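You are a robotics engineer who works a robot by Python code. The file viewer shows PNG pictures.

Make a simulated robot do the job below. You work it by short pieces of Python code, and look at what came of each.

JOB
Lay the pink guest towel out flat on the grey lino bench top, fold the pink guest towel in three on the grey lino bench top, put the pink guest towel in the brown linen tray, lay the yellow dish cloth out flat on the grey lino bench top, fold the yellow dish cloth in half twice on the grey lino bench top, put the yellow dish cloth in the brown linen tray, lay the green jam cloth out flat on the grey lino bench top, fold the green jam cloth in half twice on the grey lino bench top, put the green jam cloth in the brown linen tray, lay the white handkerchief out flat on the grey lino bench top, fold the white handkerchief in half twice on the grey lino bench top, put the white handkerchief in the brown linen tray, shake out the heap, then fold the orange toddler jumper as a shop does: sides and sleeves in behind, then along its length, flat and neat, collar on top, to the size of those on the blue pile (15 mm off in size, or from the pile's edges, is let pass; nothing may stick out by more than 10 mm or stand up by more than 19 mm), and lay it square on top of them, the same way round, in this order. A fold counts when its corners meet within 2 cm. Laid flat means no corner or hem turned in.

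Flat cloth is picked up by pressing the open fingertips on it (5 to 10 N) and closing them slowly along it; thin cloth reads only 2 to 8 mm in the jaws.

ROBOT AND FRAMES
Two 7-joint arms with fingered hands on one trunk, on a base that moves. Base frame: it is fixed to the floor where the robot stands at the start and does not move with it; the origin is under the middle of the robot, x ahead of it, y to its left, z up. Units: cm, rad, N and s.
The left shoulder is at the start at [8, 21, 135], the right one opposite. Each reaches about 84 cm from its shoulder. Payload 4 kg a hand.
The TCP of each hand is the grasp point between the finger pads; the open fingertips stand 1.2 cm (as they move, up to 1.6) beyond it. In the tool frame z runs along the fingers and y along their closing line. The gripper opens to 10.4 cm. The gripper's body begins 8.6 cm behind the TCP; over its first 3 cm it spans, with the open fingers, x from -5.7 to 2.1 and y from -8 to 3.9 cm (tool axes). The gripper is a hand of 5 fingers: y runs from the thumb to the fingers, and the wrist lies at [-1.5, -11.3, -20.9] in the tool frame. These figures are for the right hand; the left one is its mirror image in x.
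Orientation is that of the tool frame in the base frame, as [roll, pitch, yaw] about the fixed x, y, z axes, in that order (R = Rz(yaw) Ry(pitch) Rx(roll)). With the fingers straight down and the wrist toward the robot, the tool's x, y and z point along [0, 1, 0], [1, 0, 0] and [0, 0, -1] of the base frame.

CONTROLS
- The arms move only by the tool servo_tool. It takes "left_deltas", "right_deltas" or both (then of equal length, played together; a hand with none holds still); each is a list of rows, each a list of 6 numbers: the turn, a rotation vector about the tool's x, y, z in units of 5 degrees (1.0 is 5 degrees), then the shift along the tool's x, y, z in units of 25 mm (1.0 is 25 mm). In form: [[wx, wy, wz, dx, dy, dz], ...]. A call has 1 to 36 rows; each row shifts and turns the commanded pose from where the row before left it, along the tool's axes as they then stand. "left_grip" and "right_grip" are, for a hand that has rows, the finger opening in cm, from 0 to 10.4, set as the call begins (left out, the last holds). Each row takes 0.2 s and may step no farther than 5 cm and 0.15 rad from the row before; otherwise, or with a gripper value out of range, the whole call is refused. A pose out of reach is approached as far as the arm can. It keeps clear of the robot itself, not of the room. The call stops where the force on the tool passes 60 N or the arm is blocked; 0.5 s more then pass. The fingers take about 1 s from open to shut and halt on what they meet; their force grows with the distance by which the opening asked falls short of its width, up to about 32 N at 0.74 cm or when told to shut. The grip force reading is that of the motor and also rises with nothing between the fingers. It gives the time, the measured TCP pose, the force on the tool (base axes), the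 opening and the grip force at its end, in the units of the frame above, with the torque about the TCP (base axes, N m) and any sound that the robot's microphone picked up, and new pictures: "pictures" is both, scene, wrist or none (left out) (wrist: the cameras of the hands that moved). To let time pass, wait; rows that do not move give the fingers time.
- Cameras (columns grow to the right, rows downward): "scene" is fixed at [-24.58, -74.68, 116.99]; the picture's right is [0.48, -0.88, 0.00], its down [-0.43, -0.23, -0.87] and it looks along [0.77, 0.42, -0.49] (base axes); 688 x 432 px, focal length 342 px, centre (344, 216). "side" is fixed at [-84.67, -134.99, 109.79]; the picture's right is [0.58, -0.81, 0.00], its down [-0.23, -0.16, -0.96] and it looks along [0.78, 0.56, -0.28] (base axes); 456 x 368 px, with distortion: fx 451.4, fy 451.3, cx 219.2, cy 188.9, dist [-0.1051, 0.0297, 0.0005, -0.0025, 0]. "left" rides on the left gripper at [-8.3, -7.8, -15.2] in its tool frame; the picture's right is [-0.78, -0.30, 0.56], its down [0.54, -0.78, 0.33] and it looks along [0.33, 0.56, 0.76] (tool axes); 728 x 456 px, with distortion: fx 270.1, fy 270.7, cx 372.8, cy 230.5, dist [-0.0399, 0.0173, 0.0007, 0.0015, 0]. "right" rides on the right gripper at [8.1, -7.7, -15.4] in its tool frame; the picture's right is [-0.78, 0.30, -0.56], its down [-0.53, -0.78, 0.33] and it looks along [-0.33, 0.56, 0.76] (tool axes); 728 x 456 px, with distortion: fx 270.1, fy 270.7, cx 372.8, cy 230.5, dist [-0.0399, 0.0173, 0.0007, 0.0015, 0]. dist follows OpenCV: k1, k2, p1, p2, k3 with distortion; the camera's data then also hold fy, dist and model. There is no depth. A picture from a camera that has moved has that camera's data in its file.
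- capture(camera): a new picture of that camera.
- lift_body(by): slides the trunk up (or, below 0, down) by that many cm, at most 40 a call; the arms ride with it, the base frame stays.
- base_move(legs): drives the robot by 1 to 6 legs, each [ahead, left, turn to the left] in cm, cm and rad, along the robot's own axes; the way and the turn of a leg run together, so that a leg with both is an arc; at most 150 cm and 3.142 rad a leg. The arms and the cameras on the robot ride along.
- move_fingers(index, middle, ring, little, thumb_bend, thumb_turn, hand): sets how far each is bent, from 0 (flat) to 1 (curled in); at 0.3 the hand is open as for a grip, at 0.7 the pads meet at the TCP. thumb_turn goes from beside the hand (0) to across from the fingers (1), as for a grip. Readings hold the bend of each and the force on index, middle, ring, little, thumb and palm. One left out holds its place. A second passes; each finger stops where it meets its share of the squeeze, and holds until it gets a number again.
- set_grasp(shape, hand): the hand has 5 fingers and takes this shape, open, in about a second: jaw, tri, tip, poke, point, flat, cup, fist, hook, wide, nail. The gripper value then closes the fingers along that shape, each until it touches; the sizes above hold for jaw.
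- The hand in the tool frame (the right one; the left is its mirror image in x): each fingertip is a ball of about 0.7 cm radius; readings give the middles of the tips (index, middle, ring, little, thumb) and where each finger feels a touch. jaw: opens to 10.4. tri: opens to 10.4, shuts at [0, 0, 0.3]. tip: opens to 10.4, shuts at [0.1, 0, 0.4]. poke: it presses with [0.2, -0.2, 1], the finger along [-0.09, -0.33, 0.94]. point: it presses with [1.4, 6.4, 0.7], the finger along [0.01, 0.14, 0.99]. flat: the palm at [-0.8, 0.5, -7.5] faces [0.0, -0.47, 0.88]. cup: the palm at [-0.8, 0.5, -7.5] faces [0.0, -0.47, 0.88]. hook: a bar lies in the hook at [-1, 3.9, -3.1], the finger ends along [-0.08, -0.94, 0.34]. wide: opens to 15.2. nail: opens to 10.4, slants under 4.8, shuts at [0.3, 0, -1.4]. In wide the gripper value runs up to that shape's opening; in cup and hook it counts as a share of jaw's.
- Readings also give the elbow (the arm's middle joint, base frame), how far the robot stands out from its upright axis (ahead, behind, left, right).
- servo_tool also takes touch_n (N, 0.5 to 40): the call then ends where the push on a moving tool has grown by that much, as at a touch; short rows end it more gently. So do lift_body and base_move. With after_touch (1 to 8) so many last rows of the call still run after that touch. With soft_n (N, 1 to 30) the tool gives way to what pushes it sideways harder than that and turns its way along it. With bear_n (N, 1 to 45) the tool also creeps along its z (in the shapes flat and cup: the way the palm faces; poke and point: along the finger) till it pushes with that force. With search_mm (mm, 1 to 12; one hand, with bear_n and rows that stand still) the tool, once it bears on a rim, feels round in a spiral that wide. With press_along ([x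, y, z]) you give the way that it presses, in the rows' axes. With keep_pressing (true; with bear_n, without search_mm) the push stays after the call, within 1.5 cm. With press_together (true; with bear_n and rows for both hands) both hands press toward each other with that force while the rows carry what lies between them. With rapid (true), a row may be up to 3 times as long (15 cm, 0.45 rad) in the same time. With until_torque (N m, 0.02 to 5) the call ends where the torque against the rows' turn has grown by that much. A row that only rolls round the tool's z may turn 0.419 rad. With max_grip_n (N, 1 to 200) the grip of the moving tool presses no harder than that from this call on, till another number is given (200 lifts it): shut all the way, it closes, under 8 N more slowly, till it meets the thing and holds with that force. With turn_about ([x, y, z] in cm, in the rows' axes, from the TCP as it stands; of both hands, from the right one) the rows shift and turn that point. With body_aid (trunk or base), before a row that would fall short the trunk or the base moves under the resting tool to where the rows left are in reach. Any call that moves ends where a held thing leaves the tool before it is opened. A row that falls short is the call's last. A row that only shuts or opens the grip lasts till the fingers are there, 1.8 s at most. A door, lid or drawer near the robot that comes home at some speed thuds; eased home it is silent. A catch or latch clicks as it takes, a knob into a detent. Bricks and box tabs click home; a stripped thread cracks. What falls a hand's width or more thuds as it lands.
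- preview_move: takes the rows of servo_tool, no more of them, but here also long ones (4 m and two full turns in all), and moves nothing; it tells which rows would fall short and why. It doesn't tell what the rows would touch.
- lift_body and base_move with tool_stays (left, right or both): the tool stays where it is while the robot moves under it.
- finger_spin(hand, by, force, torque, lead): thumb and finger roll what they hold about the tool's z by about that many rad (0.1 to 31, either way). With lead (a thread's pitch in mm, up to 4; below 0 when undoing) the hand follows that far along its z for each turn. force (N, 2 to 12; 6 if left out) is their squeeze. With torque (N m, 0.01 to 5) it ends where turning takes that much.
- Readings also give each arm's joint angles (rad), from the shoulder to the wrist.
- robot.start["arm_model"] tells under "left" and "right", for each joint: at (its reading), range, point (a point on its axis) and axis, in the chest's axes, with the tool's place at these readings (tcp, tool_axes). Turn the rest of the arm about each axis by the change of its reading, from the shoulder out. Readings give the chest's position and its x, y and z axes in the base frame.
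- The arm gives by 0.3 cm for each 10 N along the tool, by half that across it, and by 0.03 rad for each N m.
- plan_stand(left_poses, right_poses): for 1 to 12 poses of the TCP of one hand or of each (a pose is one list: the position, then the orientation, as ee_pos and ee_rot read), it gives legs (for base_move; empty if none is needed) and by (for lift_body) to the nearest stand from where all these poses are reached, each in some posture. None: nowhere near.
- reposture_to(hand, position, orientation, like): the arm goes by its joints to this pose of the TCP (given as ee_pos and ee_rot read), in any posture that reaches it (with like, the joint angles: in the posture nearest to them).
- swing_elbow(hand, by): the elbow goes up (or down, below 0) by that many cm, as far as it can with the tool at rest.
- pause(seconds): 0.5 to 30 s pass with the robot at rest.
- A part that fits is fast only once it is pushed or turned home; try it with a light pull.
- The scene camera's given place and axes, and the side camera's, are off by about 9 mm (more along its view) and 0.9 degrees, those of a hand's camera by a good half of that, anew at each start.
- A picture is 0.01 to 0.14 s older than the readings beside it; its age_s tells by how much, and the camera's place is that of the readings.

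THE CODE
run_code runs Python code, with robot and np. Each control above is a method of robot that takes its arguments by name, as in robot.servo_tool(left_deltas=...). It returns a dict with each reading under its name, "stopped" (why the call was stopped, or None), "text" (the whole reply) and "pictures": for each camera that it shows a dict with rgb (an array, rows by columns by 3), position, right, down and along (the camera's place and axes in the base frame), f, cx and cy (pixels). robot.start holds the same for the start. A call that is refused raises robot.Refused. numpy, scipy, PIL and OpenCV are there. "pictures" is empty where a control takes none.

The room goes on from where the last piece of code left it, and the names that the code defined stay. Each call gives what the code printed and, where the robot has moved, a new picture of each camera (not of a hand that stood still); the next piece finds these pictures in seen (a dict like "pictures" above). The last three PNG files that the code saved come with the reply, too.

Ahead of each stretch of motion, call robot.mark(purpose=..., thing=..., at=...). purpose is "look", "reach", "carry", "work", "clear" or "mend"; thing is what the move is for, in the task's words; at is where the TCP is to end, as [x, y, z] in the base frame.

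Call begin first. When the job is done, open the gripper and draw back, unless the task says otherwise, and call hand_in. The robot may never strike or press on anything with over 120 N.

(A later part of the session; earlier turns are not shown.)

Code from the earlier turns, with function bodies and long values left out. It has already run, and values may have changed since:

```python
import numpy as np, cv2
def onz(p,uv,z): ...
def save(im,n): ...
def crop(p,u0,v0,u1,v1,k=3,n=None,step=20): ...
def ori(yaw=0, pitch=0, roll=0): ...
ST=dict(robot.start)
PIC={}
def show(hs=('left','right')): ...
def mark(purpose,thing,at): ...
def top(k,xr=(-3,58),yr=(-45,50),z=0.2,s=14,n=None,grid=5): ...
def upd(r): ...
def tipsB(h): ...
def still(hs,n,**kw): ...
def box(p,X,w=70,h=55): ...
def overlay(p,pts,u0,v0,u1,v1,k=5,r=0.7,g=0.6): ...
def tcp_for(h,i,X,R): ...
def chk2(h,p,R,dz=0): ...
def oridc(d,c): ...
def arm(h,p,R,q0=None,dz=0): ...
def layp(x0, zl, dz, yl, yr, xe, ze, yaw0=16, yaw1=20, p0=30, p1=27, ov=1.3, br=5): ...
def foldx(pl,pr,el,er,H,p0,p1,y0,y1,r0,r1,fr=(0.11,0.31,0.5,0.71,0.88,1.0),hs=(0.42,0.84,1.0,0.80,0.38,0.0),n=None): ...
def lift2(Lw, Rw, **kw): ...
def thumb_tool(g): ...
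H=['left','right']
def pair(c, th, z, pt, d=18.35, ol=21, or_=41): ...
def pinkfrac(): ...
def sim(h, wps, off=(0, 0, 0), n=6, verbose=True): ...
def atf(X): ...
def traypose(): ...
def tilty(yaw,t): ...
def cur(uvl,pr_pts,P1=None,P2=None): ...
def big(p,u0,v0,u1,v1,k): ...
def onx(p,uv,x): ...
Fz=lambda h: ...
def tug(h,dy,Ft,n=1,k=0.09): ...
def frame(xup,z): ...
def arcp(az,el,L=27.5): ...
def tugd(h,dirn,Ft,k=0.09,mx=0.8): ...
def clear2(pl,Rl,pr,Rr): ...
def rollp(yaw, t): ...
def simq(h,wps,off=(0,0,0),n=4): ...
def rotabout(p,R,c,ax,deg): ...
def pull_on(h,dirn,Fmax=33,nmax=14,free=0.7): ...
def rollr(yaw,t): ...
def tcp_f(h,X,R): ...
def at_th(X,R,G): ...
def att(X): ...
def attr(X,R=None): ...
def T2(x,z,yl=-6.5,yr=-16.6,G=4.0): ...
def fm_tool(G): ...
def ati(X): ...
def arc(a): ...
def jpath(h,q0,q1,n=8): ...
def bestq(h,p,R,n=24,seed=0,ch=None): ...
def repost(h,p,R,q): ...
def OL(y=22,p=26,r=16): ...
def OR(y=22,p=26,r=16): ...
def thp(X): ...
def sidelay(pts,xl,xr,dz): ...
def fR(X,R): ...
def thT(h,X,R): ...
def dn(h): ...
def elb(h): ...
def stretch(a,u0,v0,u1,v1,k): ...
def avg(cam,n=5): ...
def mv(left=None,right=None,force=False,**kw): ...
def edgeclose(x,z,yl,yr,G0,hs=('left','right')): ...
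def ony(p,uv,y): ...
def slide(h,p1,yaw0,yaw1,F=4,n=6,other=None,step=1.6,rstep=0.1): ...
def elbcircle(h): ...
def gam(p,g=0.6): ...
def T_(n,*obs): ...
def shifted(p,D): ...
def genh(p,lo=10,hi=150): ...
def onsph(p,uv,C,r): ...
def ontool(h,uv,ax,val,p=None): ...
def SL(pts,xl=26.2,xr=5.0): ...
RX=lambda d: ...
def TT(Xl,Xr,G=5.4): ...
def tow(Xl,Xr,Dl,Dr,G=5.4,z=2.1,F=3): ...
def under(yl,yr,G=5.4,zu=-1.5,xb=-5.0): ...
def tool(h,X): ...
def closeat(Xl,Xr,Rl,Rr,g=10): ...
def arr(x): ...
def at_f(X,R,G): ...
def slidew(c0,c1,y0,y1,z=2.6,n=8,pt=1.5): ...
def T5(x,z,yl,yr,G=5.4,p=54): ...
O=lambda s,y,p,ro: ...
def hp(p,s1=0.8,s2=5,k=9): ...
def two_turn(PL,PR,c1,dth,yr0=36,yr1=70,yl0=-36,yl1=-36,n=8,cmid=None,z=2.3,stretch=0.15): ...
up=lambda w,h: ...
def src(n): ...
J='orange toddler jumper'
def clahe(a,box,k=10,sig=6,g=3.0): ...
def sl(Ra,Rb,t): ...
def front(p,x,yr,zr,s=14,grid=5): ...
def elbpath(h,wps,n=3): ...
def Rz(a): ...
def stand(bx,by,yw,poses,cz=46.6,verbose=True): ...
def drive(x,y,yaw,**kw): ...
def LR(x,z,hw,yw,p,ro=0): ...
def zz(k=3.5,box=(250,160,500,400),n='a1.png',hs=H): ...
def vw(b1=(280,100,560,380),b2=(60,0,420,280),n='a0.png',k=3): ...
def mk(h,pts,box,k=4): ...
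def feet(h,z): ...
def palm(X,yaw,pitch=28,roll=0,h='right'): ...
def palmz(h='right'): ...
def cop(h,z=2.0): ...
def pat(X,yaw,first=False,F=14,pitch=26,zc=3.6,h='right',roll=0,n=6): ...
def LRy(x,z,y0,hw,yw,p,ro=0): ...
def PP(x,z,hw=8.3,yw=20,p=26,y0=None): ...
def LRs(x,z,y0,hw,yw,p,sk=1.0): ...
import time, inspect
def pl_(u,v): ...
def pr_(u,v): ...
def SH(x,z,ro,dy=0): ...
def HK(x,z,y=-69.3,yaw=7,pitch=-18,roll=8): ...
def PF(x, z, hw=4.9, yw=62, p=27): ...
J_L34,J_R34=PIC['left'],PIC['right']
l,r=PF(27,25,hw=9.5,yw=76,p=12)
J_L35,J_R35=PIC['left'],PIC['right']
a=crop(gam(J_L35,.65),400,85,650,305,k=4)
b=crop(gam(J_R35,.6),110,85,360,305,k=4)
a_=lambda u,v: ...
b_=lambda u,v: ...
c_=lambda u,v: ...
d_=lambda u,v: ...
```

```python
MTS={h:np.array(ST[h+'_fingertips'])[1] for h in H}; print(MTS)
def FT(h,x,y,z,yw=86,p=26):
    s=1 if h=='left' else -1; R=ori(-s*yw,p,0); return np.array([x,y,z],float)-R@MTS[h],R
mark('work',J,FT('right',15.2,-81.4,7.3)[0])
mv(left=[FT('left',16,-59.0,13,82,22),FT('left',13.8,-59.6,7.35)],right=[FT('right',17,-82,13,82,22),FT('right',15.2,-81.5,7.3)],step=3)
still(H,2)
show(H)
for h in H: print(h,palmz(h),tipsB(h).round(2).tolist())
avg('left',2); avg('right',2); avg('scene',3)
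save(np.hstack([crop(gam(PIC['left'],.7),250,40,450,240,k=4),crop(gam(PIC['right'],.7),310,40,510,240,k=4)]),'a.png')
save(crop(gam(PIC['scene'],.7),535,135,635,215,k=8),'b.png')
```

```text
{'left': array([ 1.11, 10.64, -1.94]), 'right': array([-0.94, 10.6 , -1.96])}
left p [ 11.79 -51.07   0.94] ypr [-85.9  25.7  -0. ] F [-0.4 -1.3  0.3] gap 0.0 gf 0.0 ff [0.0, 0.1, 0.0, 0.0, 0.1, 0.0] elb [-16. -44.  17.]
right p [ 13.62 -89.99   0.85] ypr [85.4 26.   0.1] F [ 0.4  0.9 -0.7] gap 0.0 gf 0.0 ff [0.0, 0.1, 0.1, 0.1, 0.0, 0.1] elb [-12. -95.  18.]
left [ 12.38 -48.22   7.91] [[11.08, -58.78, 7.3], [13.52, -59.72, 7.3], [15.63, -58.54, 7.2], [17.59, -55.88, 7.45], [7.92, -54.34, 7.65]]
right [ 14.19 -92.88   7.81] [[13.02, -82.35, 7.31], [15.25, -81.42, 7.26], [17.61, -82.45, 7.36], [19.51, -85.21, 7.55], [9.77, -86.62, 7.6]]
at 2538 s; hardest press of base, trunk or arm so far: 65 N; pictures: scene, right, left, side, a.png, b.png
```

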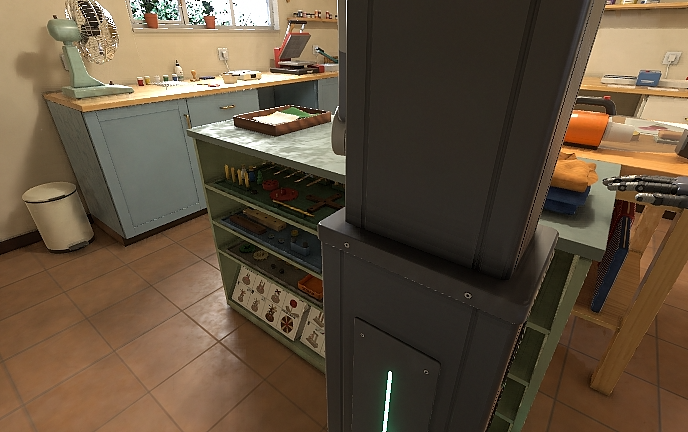

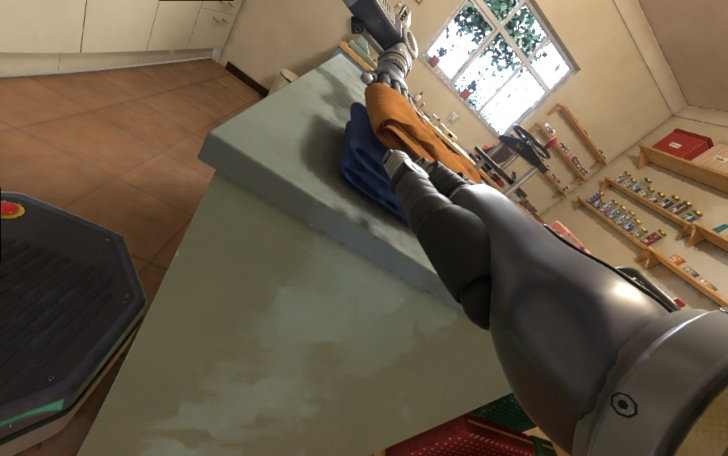

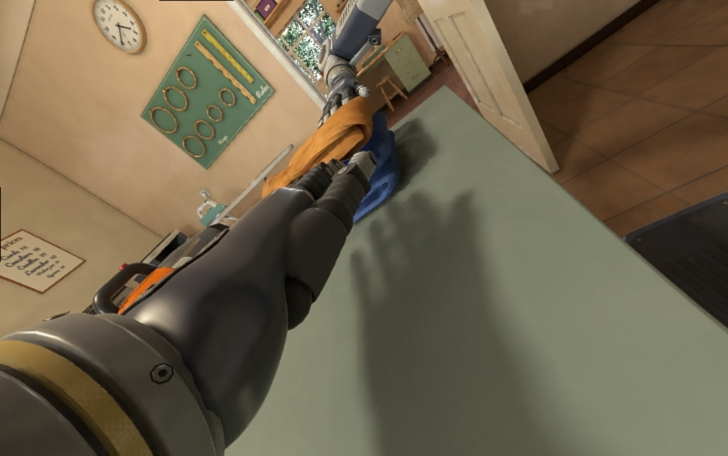

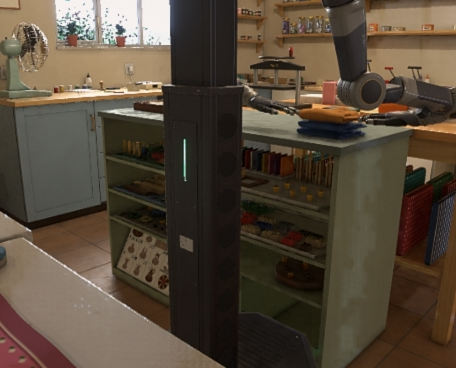

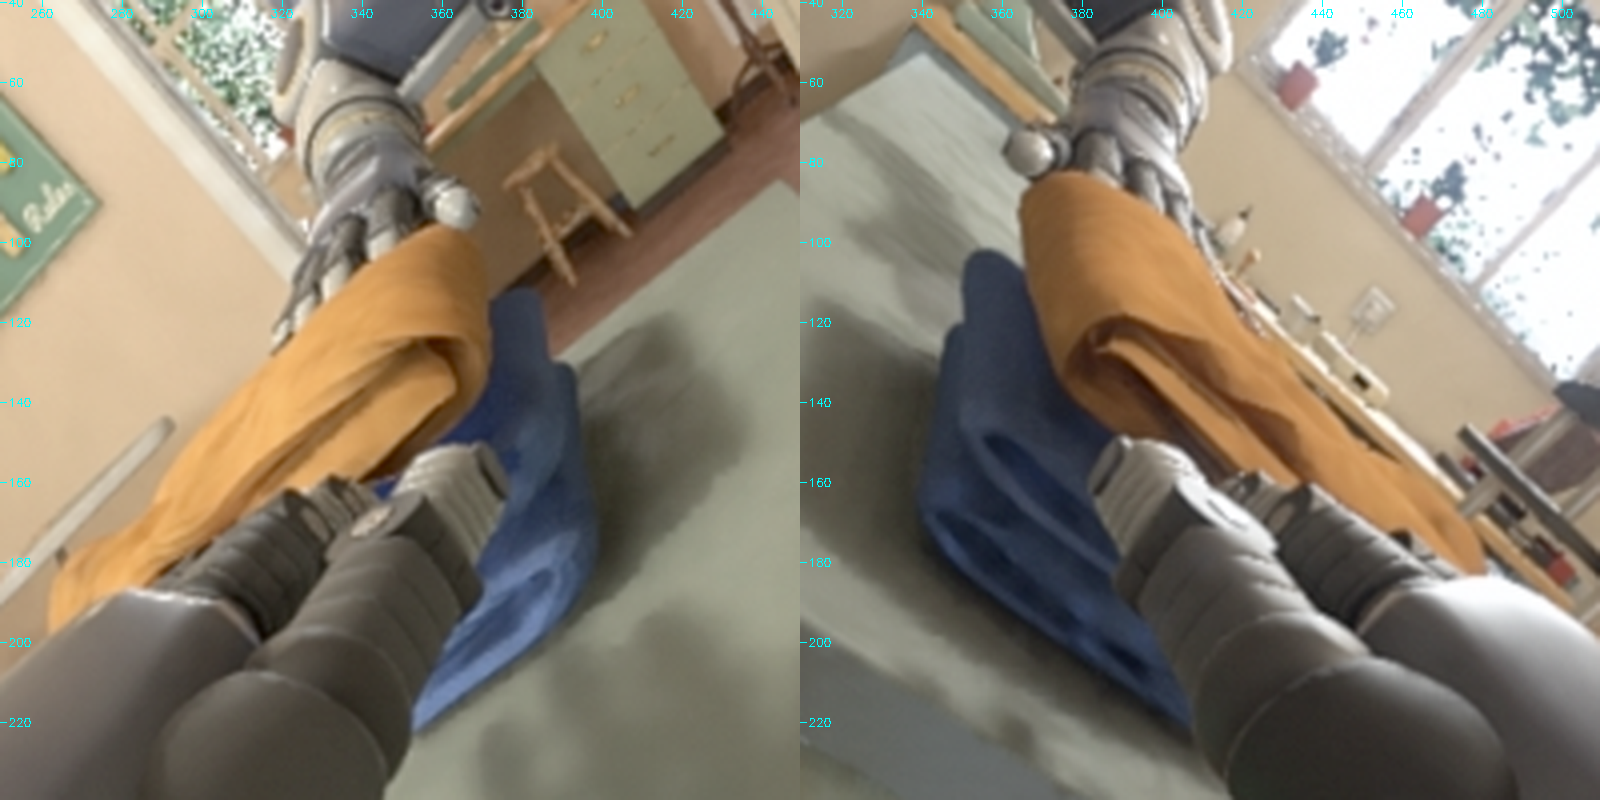

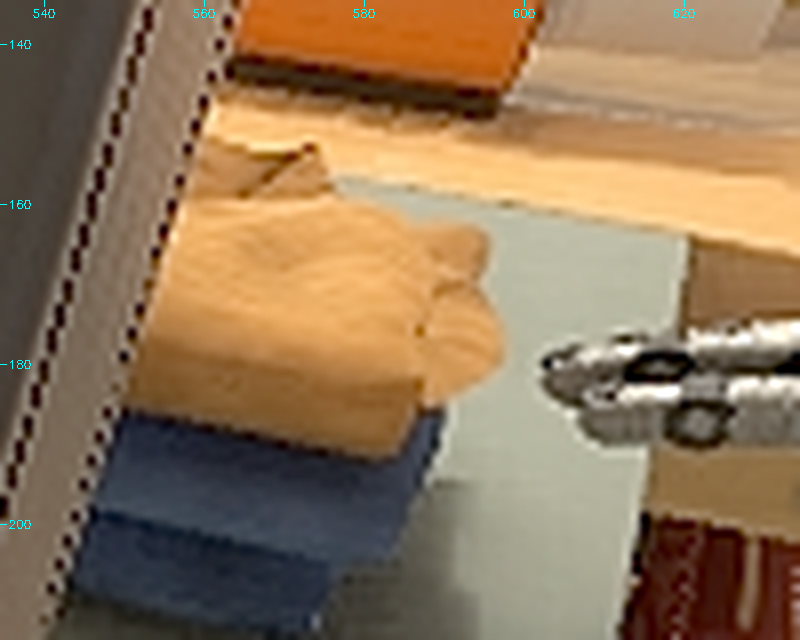

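```python
mark('work',J,FT('right',15.2,-78.8,7.3)[0])
sc=[crop(gam(PIC['scene'],.7),555,145,625,205,k=8)]
mv(left=[FT('left',13.9,-62.15,7.35)],right=[FT('right',15.2,-78.8,7.3)],step=0.5,touch_n=6,hold=3)
show(H)
for h in H: print(h,tipsB(h)[:3].round(2).tolist())
avg('left',2); avg('right',2); avg('scene',3); sc.append(crop(gam(PIC['scene'],.7),555,145,625,205,k=8))
A=np.hstack([crop(gam(PIC['left'],.7),250,60,450,220,k=4),crop(gam(PIC['right'],.7),310,60,510,220,k=4)])
mv(left=[FT('left',13.9,-59.9,7.35)],right=[FT('right',15.2,-81.1,7.3)],step=0.8)
avg('left',2); avg('right',2); avg('scene',3); sc.append(crop(gam(PIC['scene'],.7),555,145,625,205,k=8))
save(np.vstack([A,np.hstack([crop(gam(PIC['left'],.7),250,60,450,220,k=4),crop(gam(PIC['right'],.7),310,60,510,220,k=4)])]),'a.png')
save(np.hstack(sc),'b.png')
```

```text
left p [ 12.24 -53.41   0.88] ypr [-86.2  26.2   0.1] F [-0.7  0.2 -0.1] gap 0.0 gf 0.0 ff [0.0, 0.0, 0.0, 0.0, 0.0, 0.0] elb [-16. -44.  17.]
right p [ 13.53 -87.47   0.93] ypr [85.9 26.2  0.2] F [-0.5  0.4 -0.7] gap 0.0 gf 0.0 ff [0.1, 0.0, 0.2, 0.0, 0.0, 0.0] elb [-13. -94.  18.]
left [[11.49, -61.06, 7.3], [13.93, -62.01, 7.31], [16.04, -60.85, 7.21]]
right [[12.87, -79.86, 7.41], [15.09, -78.91, 7.36], [17.45, -79.92, 7.45]]
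at 2541 s; hardest press of base, trunk or arm so far: 65 N; pictures: scene, right, left, side, a.png, b.png
```

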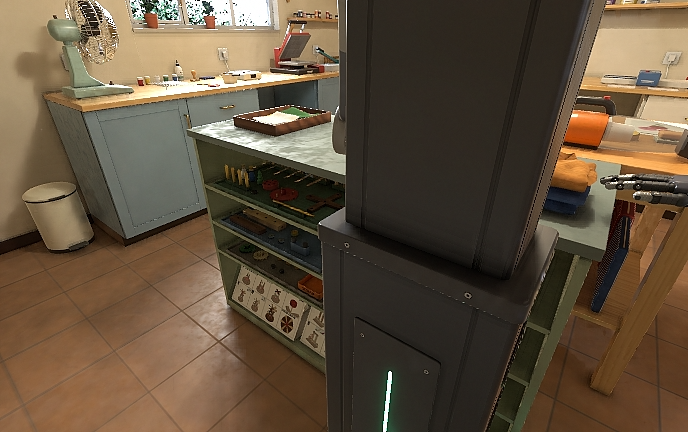

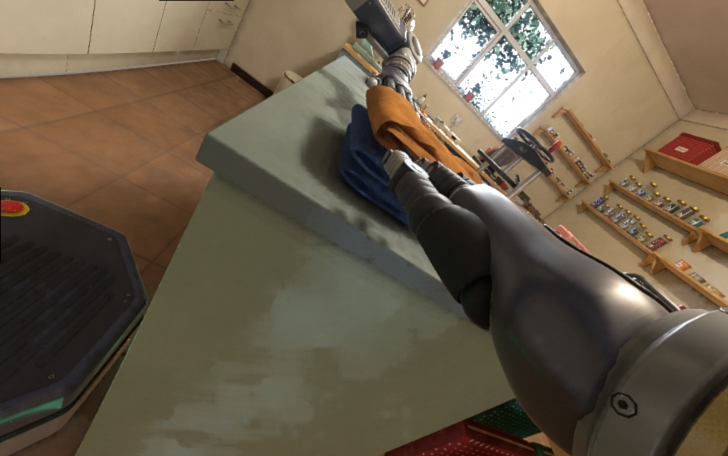

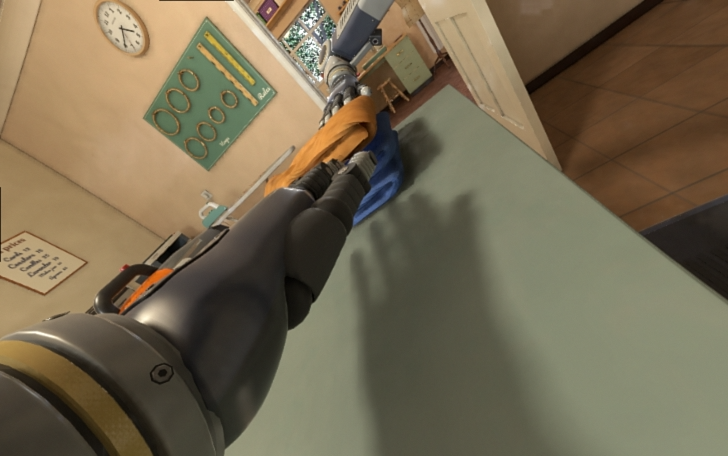

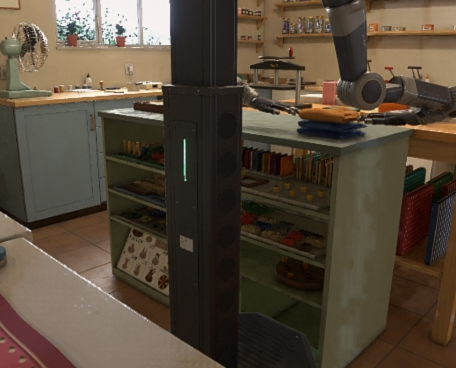

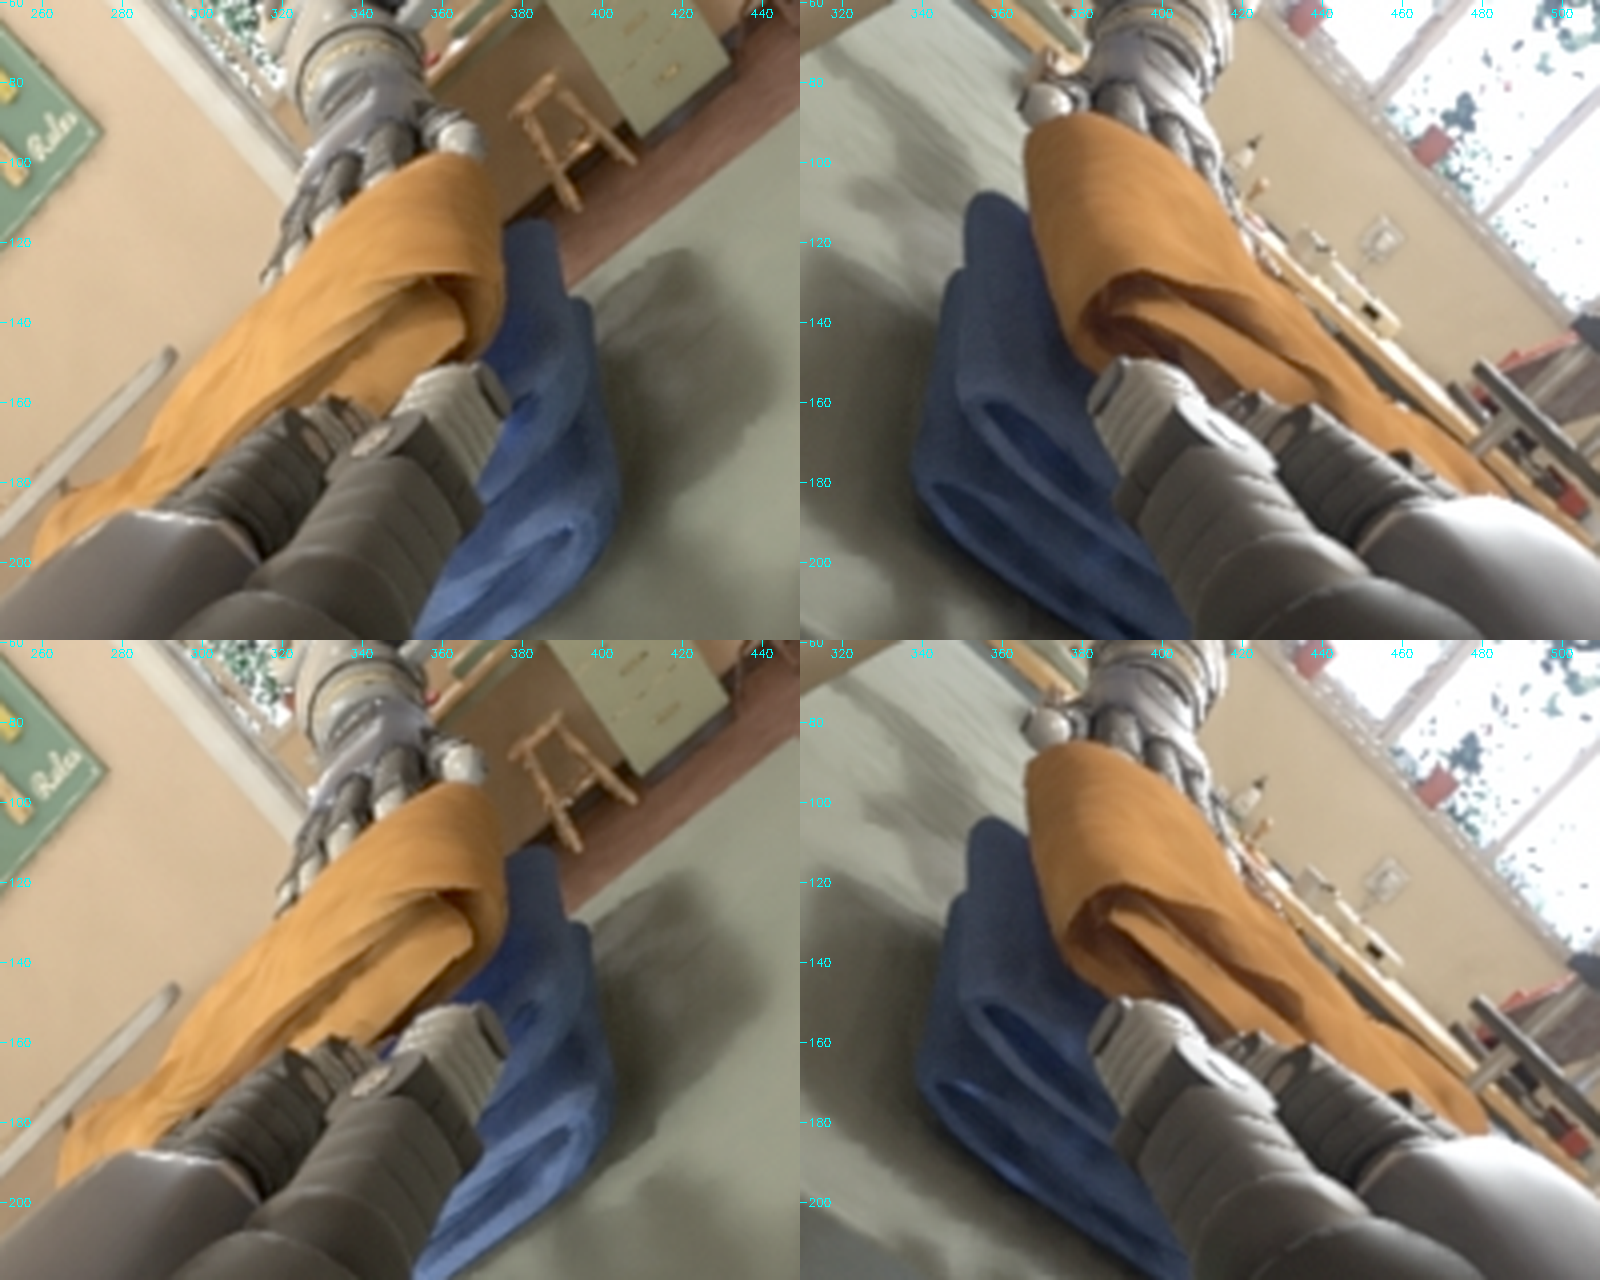

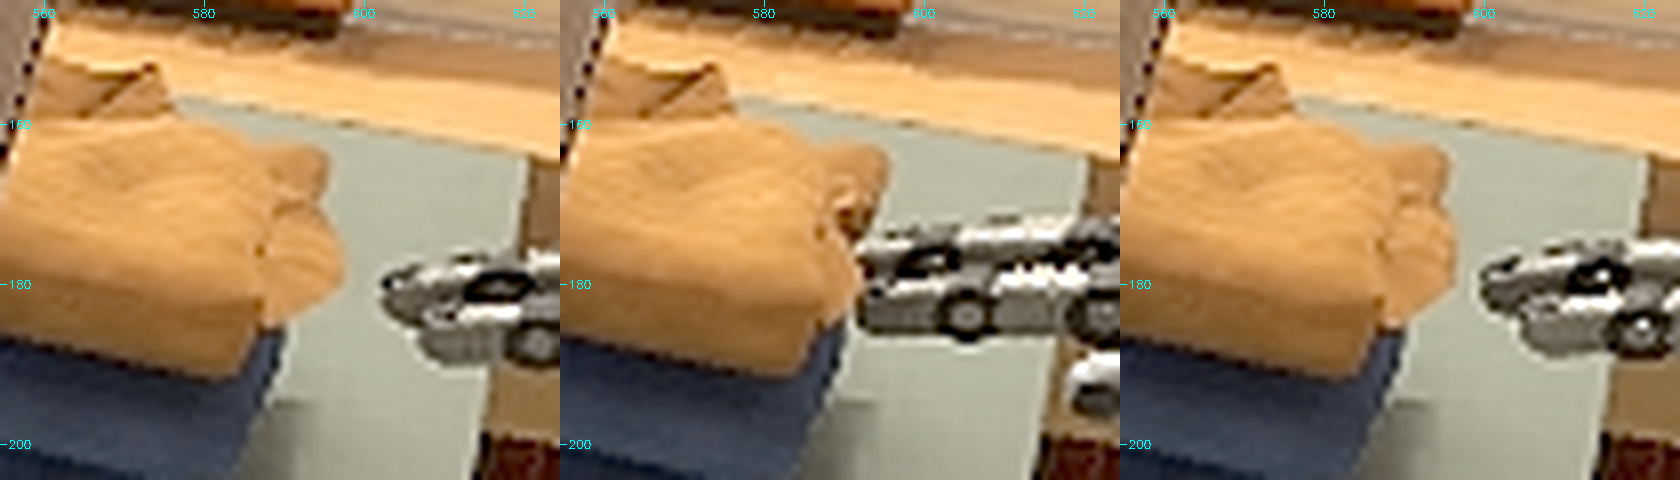

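```python
mark('work',J,FT('right',14,-77.7,7.3)[0])
mv(left=[FT('left',13.3,-60.6,7.45),FT('left',13.3,-63.3,7.4)],right=[FT('right',14.0,-80.4,7.45),FT('right',14.0,-77.6,7.4)],step=0.6,touch_n=6,hold=6)
show(H)
for h in H: print(h,tipsB(h)[:3].round(2).tolist())
avg('left',2); avg('right',2); avg('scene',3); sc=[sc[0],crop(gam(PIC['scene'],.7),555,145,625,205,k=8)]
A=np.hstack([crop(gam(PIC['left'],.7),250,60,450,220,k=4),crop(gam(PIC['right'],.7),310,60,510,220,k=4)])
mark('clear',J,FT('right',14,-81.2,7.3)[0])
mv(left=[FT('left',13.3,-62.2,7.25),FT('left',13.3,-59.8,7.25)],right=[FT('right',14,-78.7,7.25),FT('right',14,-81.2,7.25)],step=1.2)
avg('left',2); avg('right',2); avg('scene',3); sc.append(crop(gam(PIC['scene'],.7),555,145,625,205,k=8))
save(np.vstack([A,np.hstack([crop(gam(PIC['left'],.7),250,60,450,220,k=4),crop(gam(PIC['right'],.7),310,60,510,220,k=4)])]),'a.png')
save(np.hstack(sc),'b.png')
```

```text
left p [ 11.55 -54.61   0.93] ypr [-85.8  25.8  -0.3] F [-0.3  0.6 -0.3] gap 0.0 gf 0.0 ff [0.1, 0.0, 0.0, 0.1, 0.0, 0.1] elb [-17. -45.  17.]
right p [ 12.38 -86.24   0.93] ypr [85.6 26.4  0.4] F [-0.6 -0.7  1.2] gap 0.0 gf 0.1 ff [0.0, 0.0, 0.0, 0.0, 0.0, 0.0] elb [-15. -93.  17.]
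left [[10.86, -62.3, 7.31], [13.3, -63.24, 7.3], [15.41, -62.07, 7.19]]
right [[11.78, -78.66, 7.45], [14.17, -77.77, 7.38], [16.36, -78.73, 7.47]]
at 2546 s; hardest press of base, trunk or arm so far: 65 N; pictures: scene, right, left, side, a.png, b.png
```

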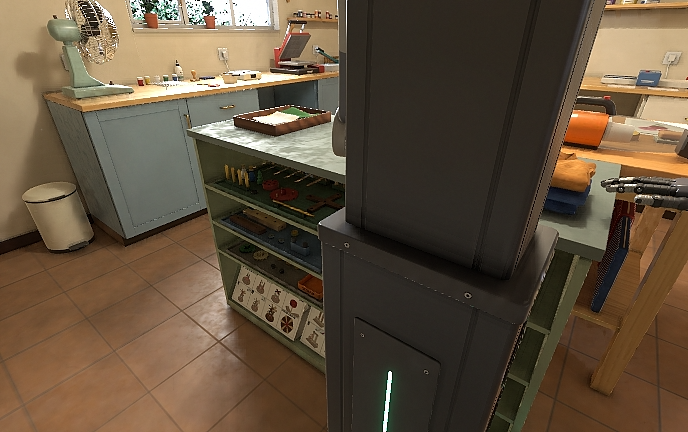

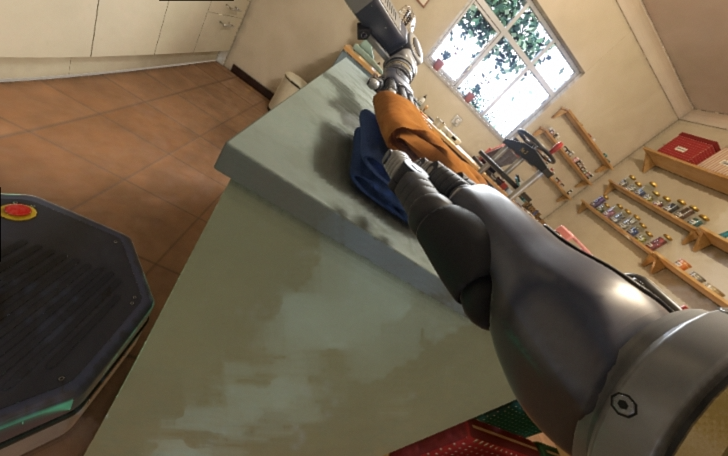

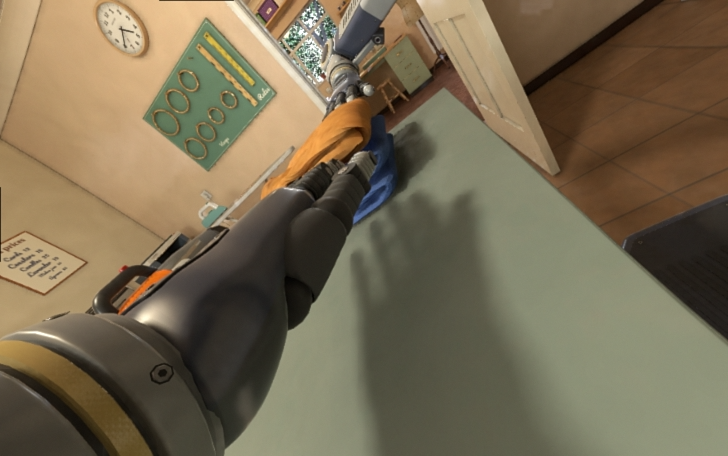

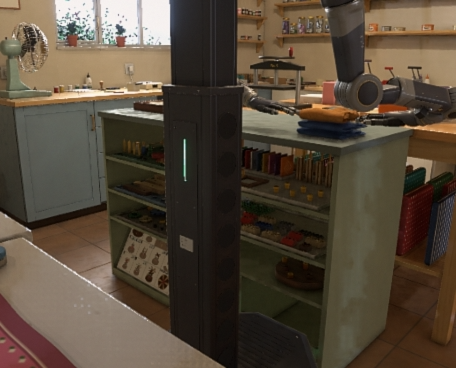

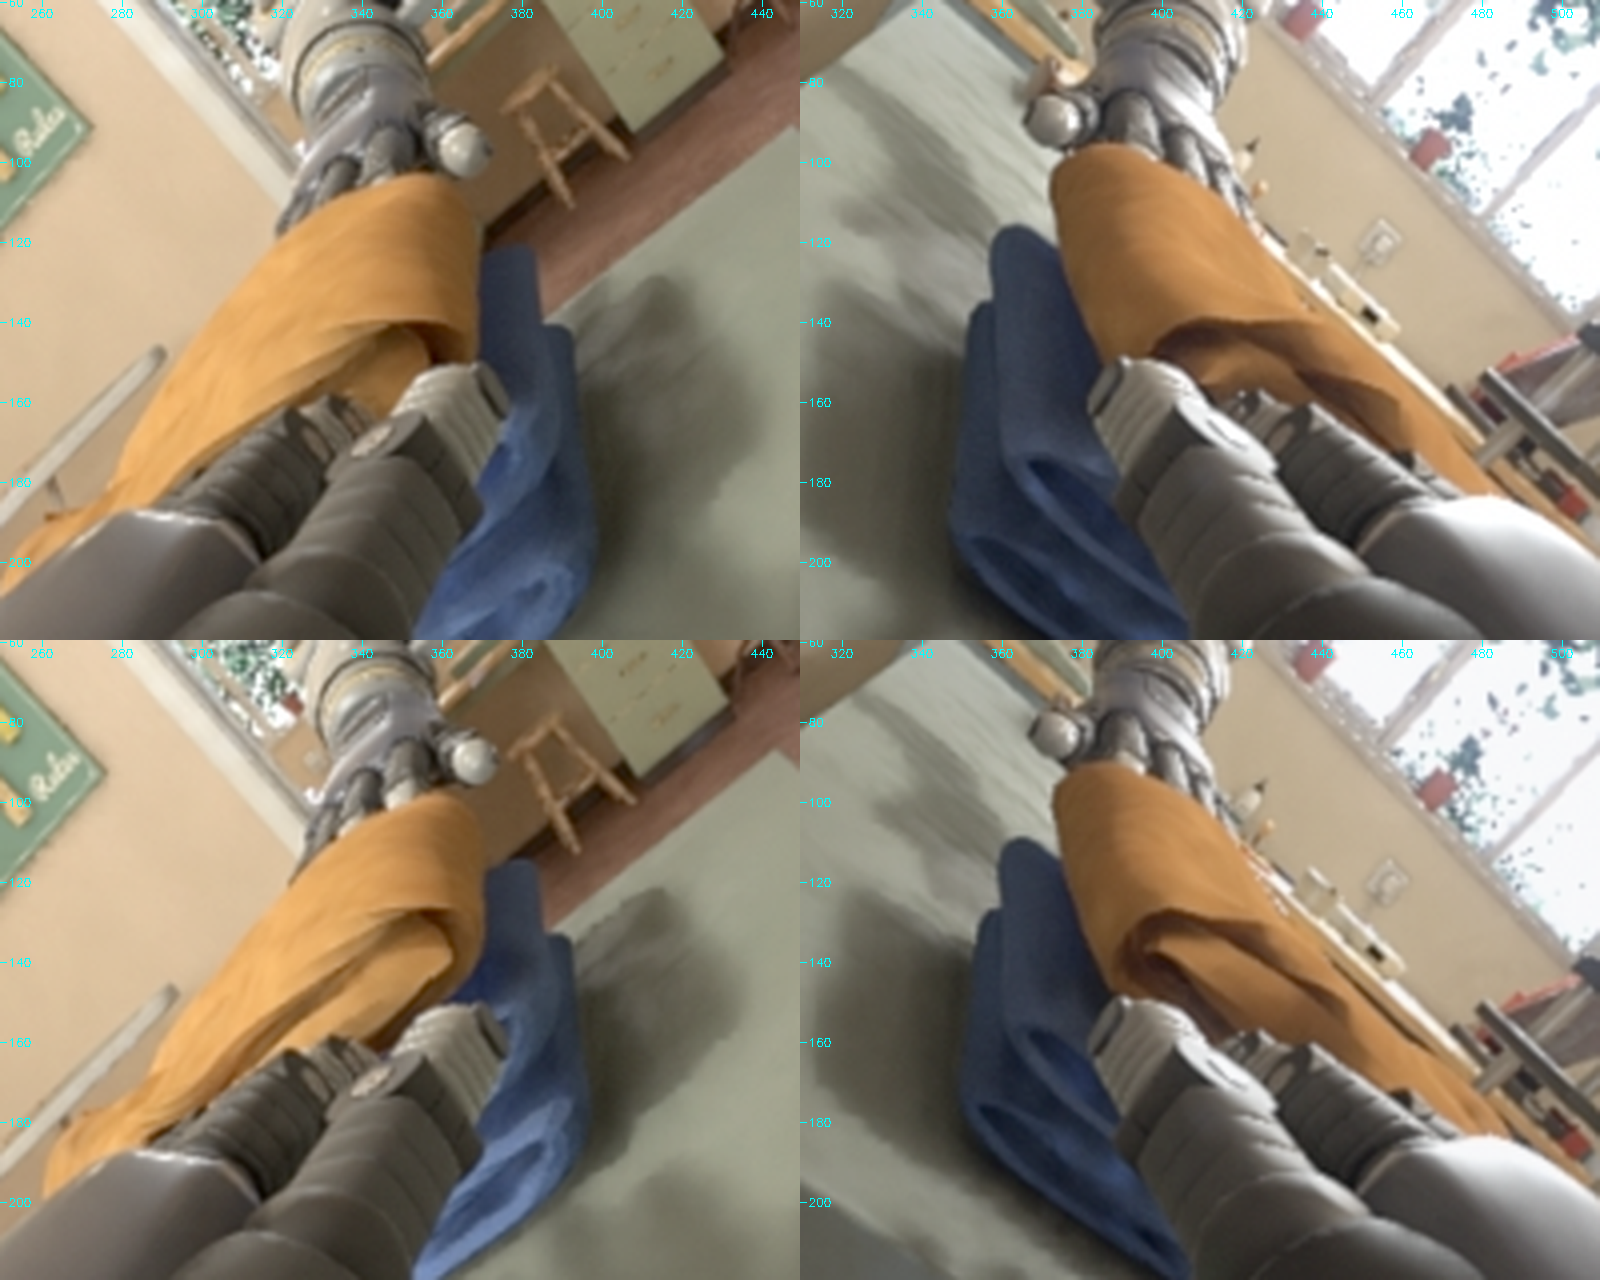

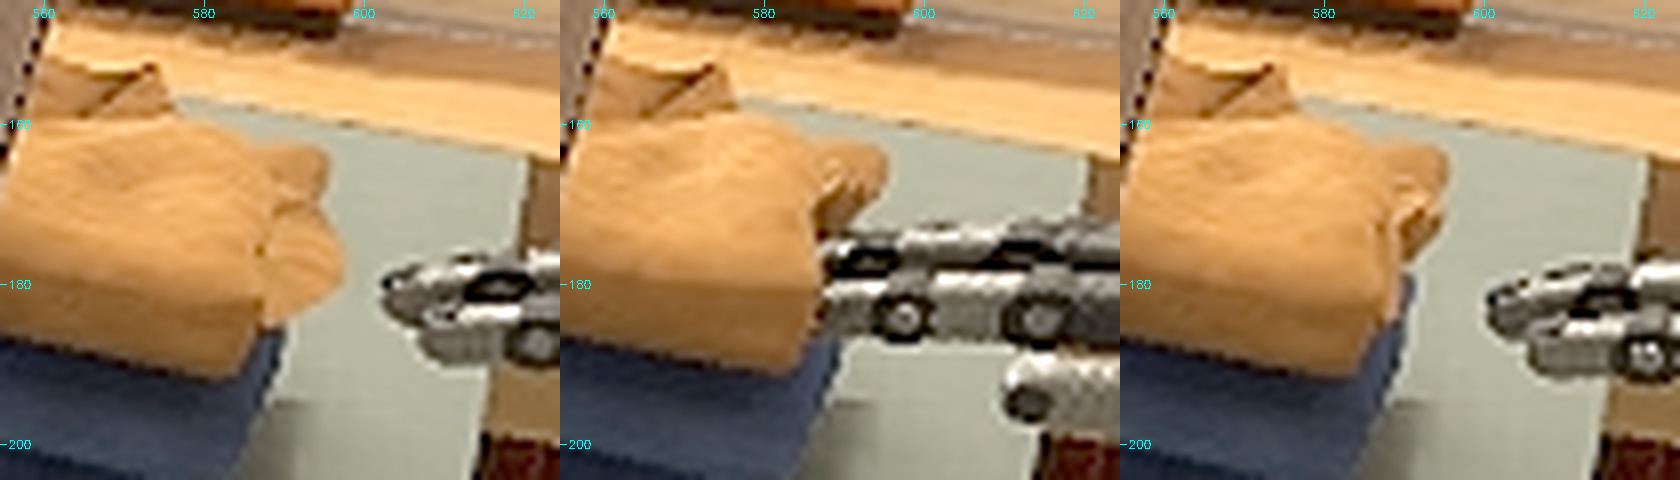

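```python
l0,r0=FT('left',15,-59.5,13,84,22),FT('right',15.5,-81.5,13,84,22)
l,r=PF(27,27,hw=8.0,yw=70,p=4); mark('clear',J,r[0])
mv(left=[l0,l],right=[r0,r],step=3.5)
avg('left',5); avg('right',5); J_L36,J_R36=PIC['left'],PIC['right']
print(J_L36['position'], J_R36['position'], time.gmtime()[3:6])
save(np.hstack([np.vstack([top(gam(J_L36,.7),(5,29),(-83,-57),z=z,s=26,grid=2),top(gam(J_R36,.7),(5,29),(-83,-57),z=z,s=26,grid=2)]) for z in (7,9)]),'b.png')
avg('side',4); avg('scene',4)
save(np.hstack([crop(gam(PIC['side'],.7),290,85,390,145,k=8),crop(gam(PIC['scene'],.7),535,145,635,205,k=8)]),'a.png')
```

```text
[ 13.81860962 -52.29935136  34.51829376] [ 13.24168328 -88.94376202  34.0919075 ] (20, 6, 8)
at 2548 s; hardest press of base, trunk or arm so far: 65 N; pictures: scene, right, left, side, b.png, a.png
```

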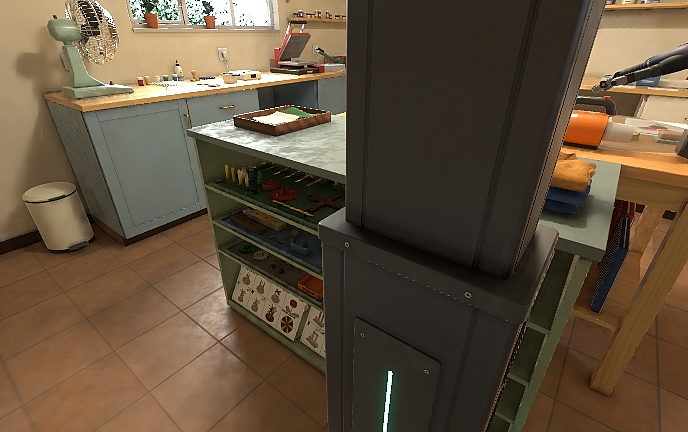

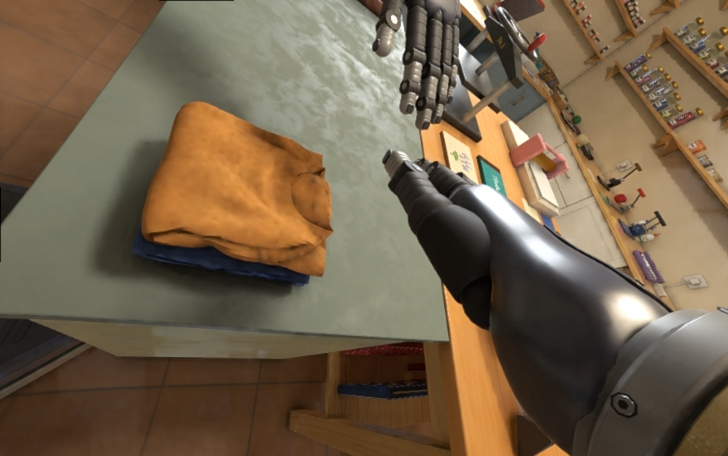

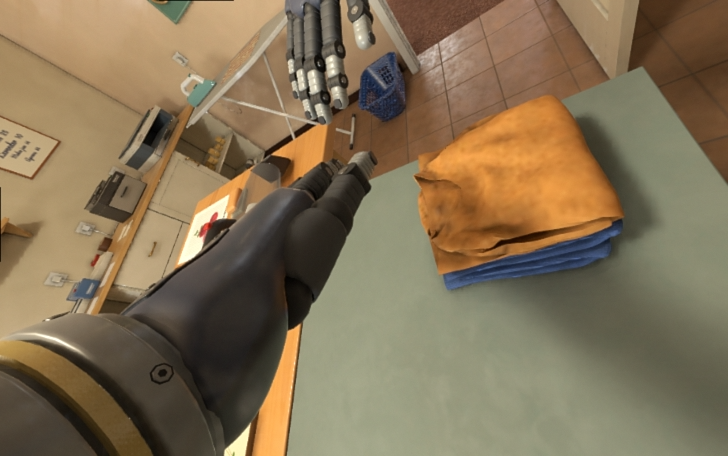

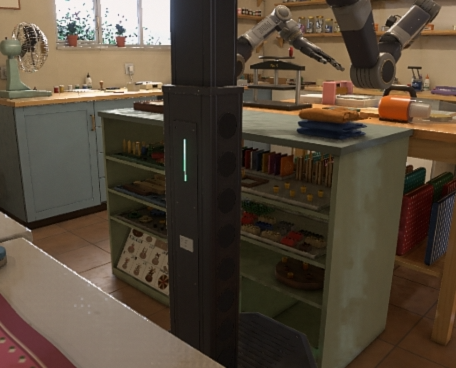

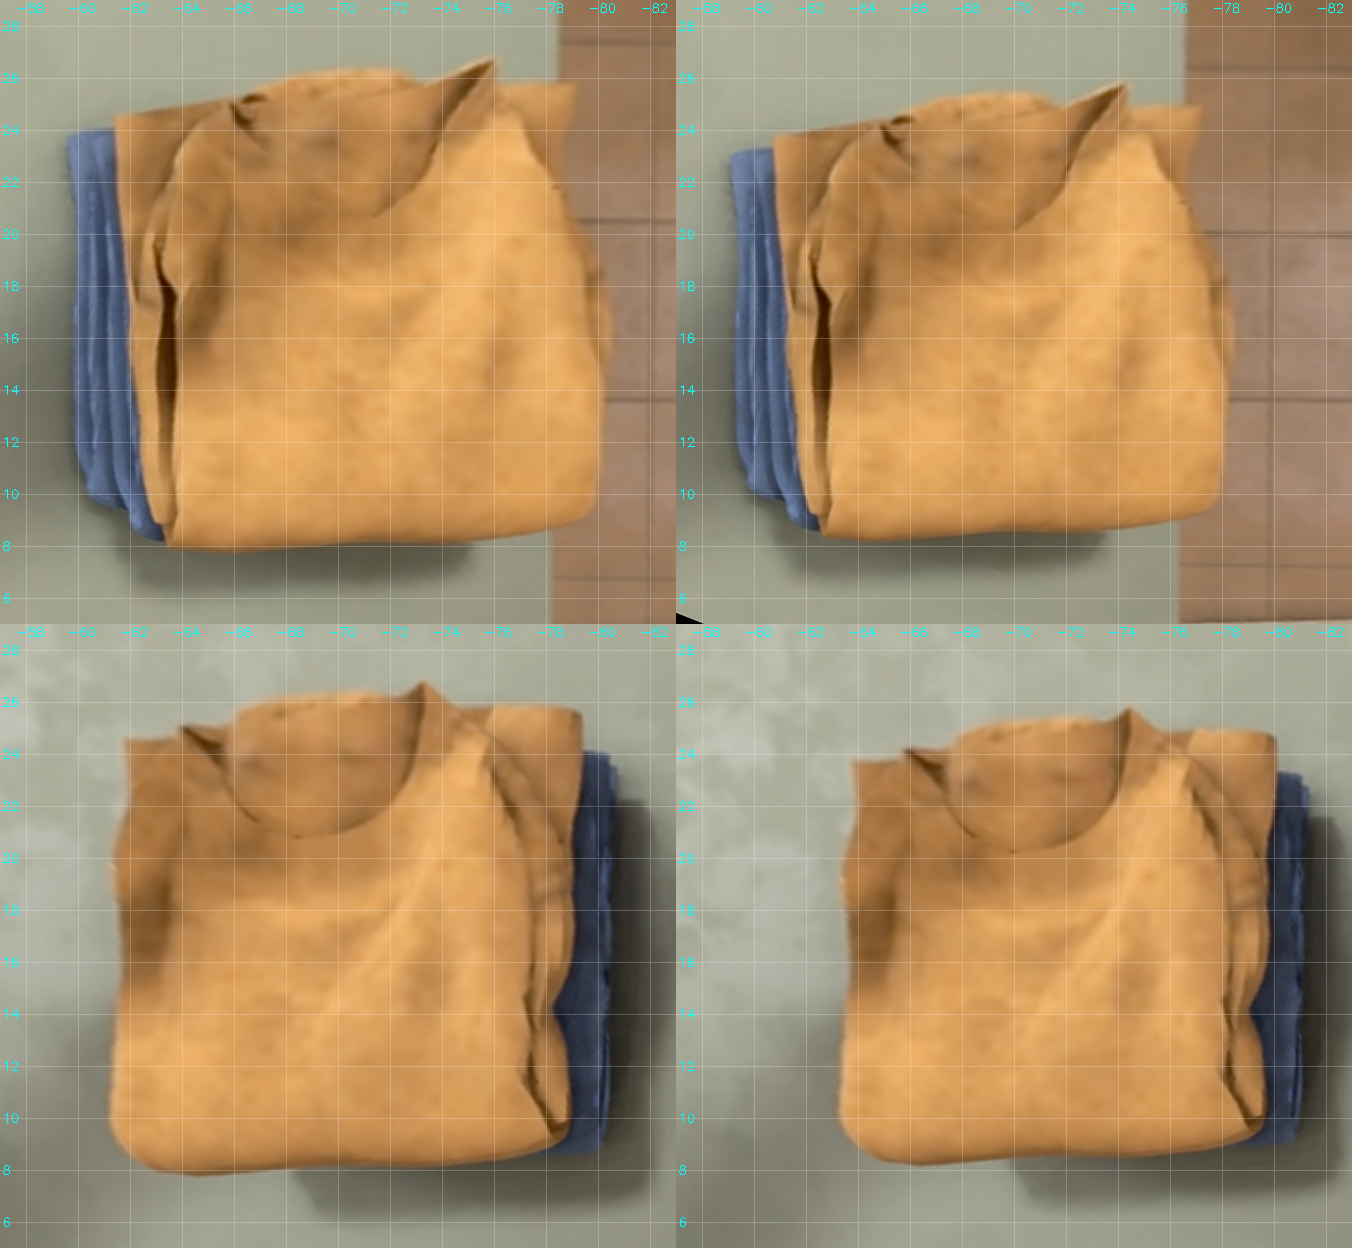

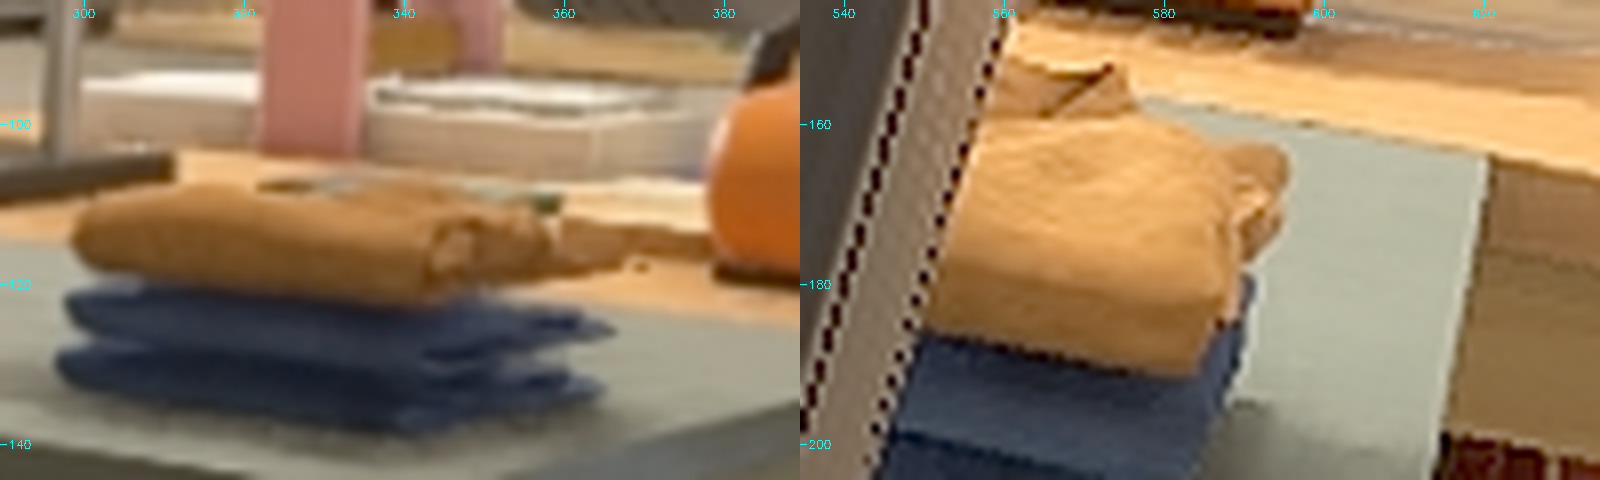

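```python
mark('clear',J,[16,-94,26])
for h in H: upd(robot.set_grasp(shape='jaw',hand=h))
mv(left=[([17,-46.5,24],ori(-35,22,0))],right=[([17,-93.5,24],ori(35,22,0))],lg=10.4,rg=10.4,step=3.5)
upd(robot.pause(seconds=2.0))
show(H)
avg('side',4); avg('scene',5); avg('left',3); avg('right',3)
save(np.hstack([crop(gam(PIC['side'],.7),290,85,390,145,k=8),crop(gam(PIC['scene'],.7),535,145,635,205,k=8)]),'a.png')
save(crop(gam(PIC['scene'],.9),220,90,345,150,k=10),'b.png')
```

```text
left p [ 17.15 -46.45  24.1 ] ypr [-35.1  21.6   0.1] F [0.1 0.2 0.6] gap 9.56 gf 0.0 ff [0.0, 0.0, 0.0, 0.0, 0.1, 0.1] elb [-15. -45.  17.]
right p [ 17.1  -93.61  24.16] ypr [35.1 21.9 -0.1] F [ 0.8 -0.7 -0.4] gap 10.12 gf 0.1 ff [0.0, 0.1, 0.1, 0.0, 0.1, 0.1] elb [-13. -93.  18.]
at 2564 s; hardest press of base, trunk or arm so far: 65 N; pictures: scene, right, left, side, a.png, b.png
```

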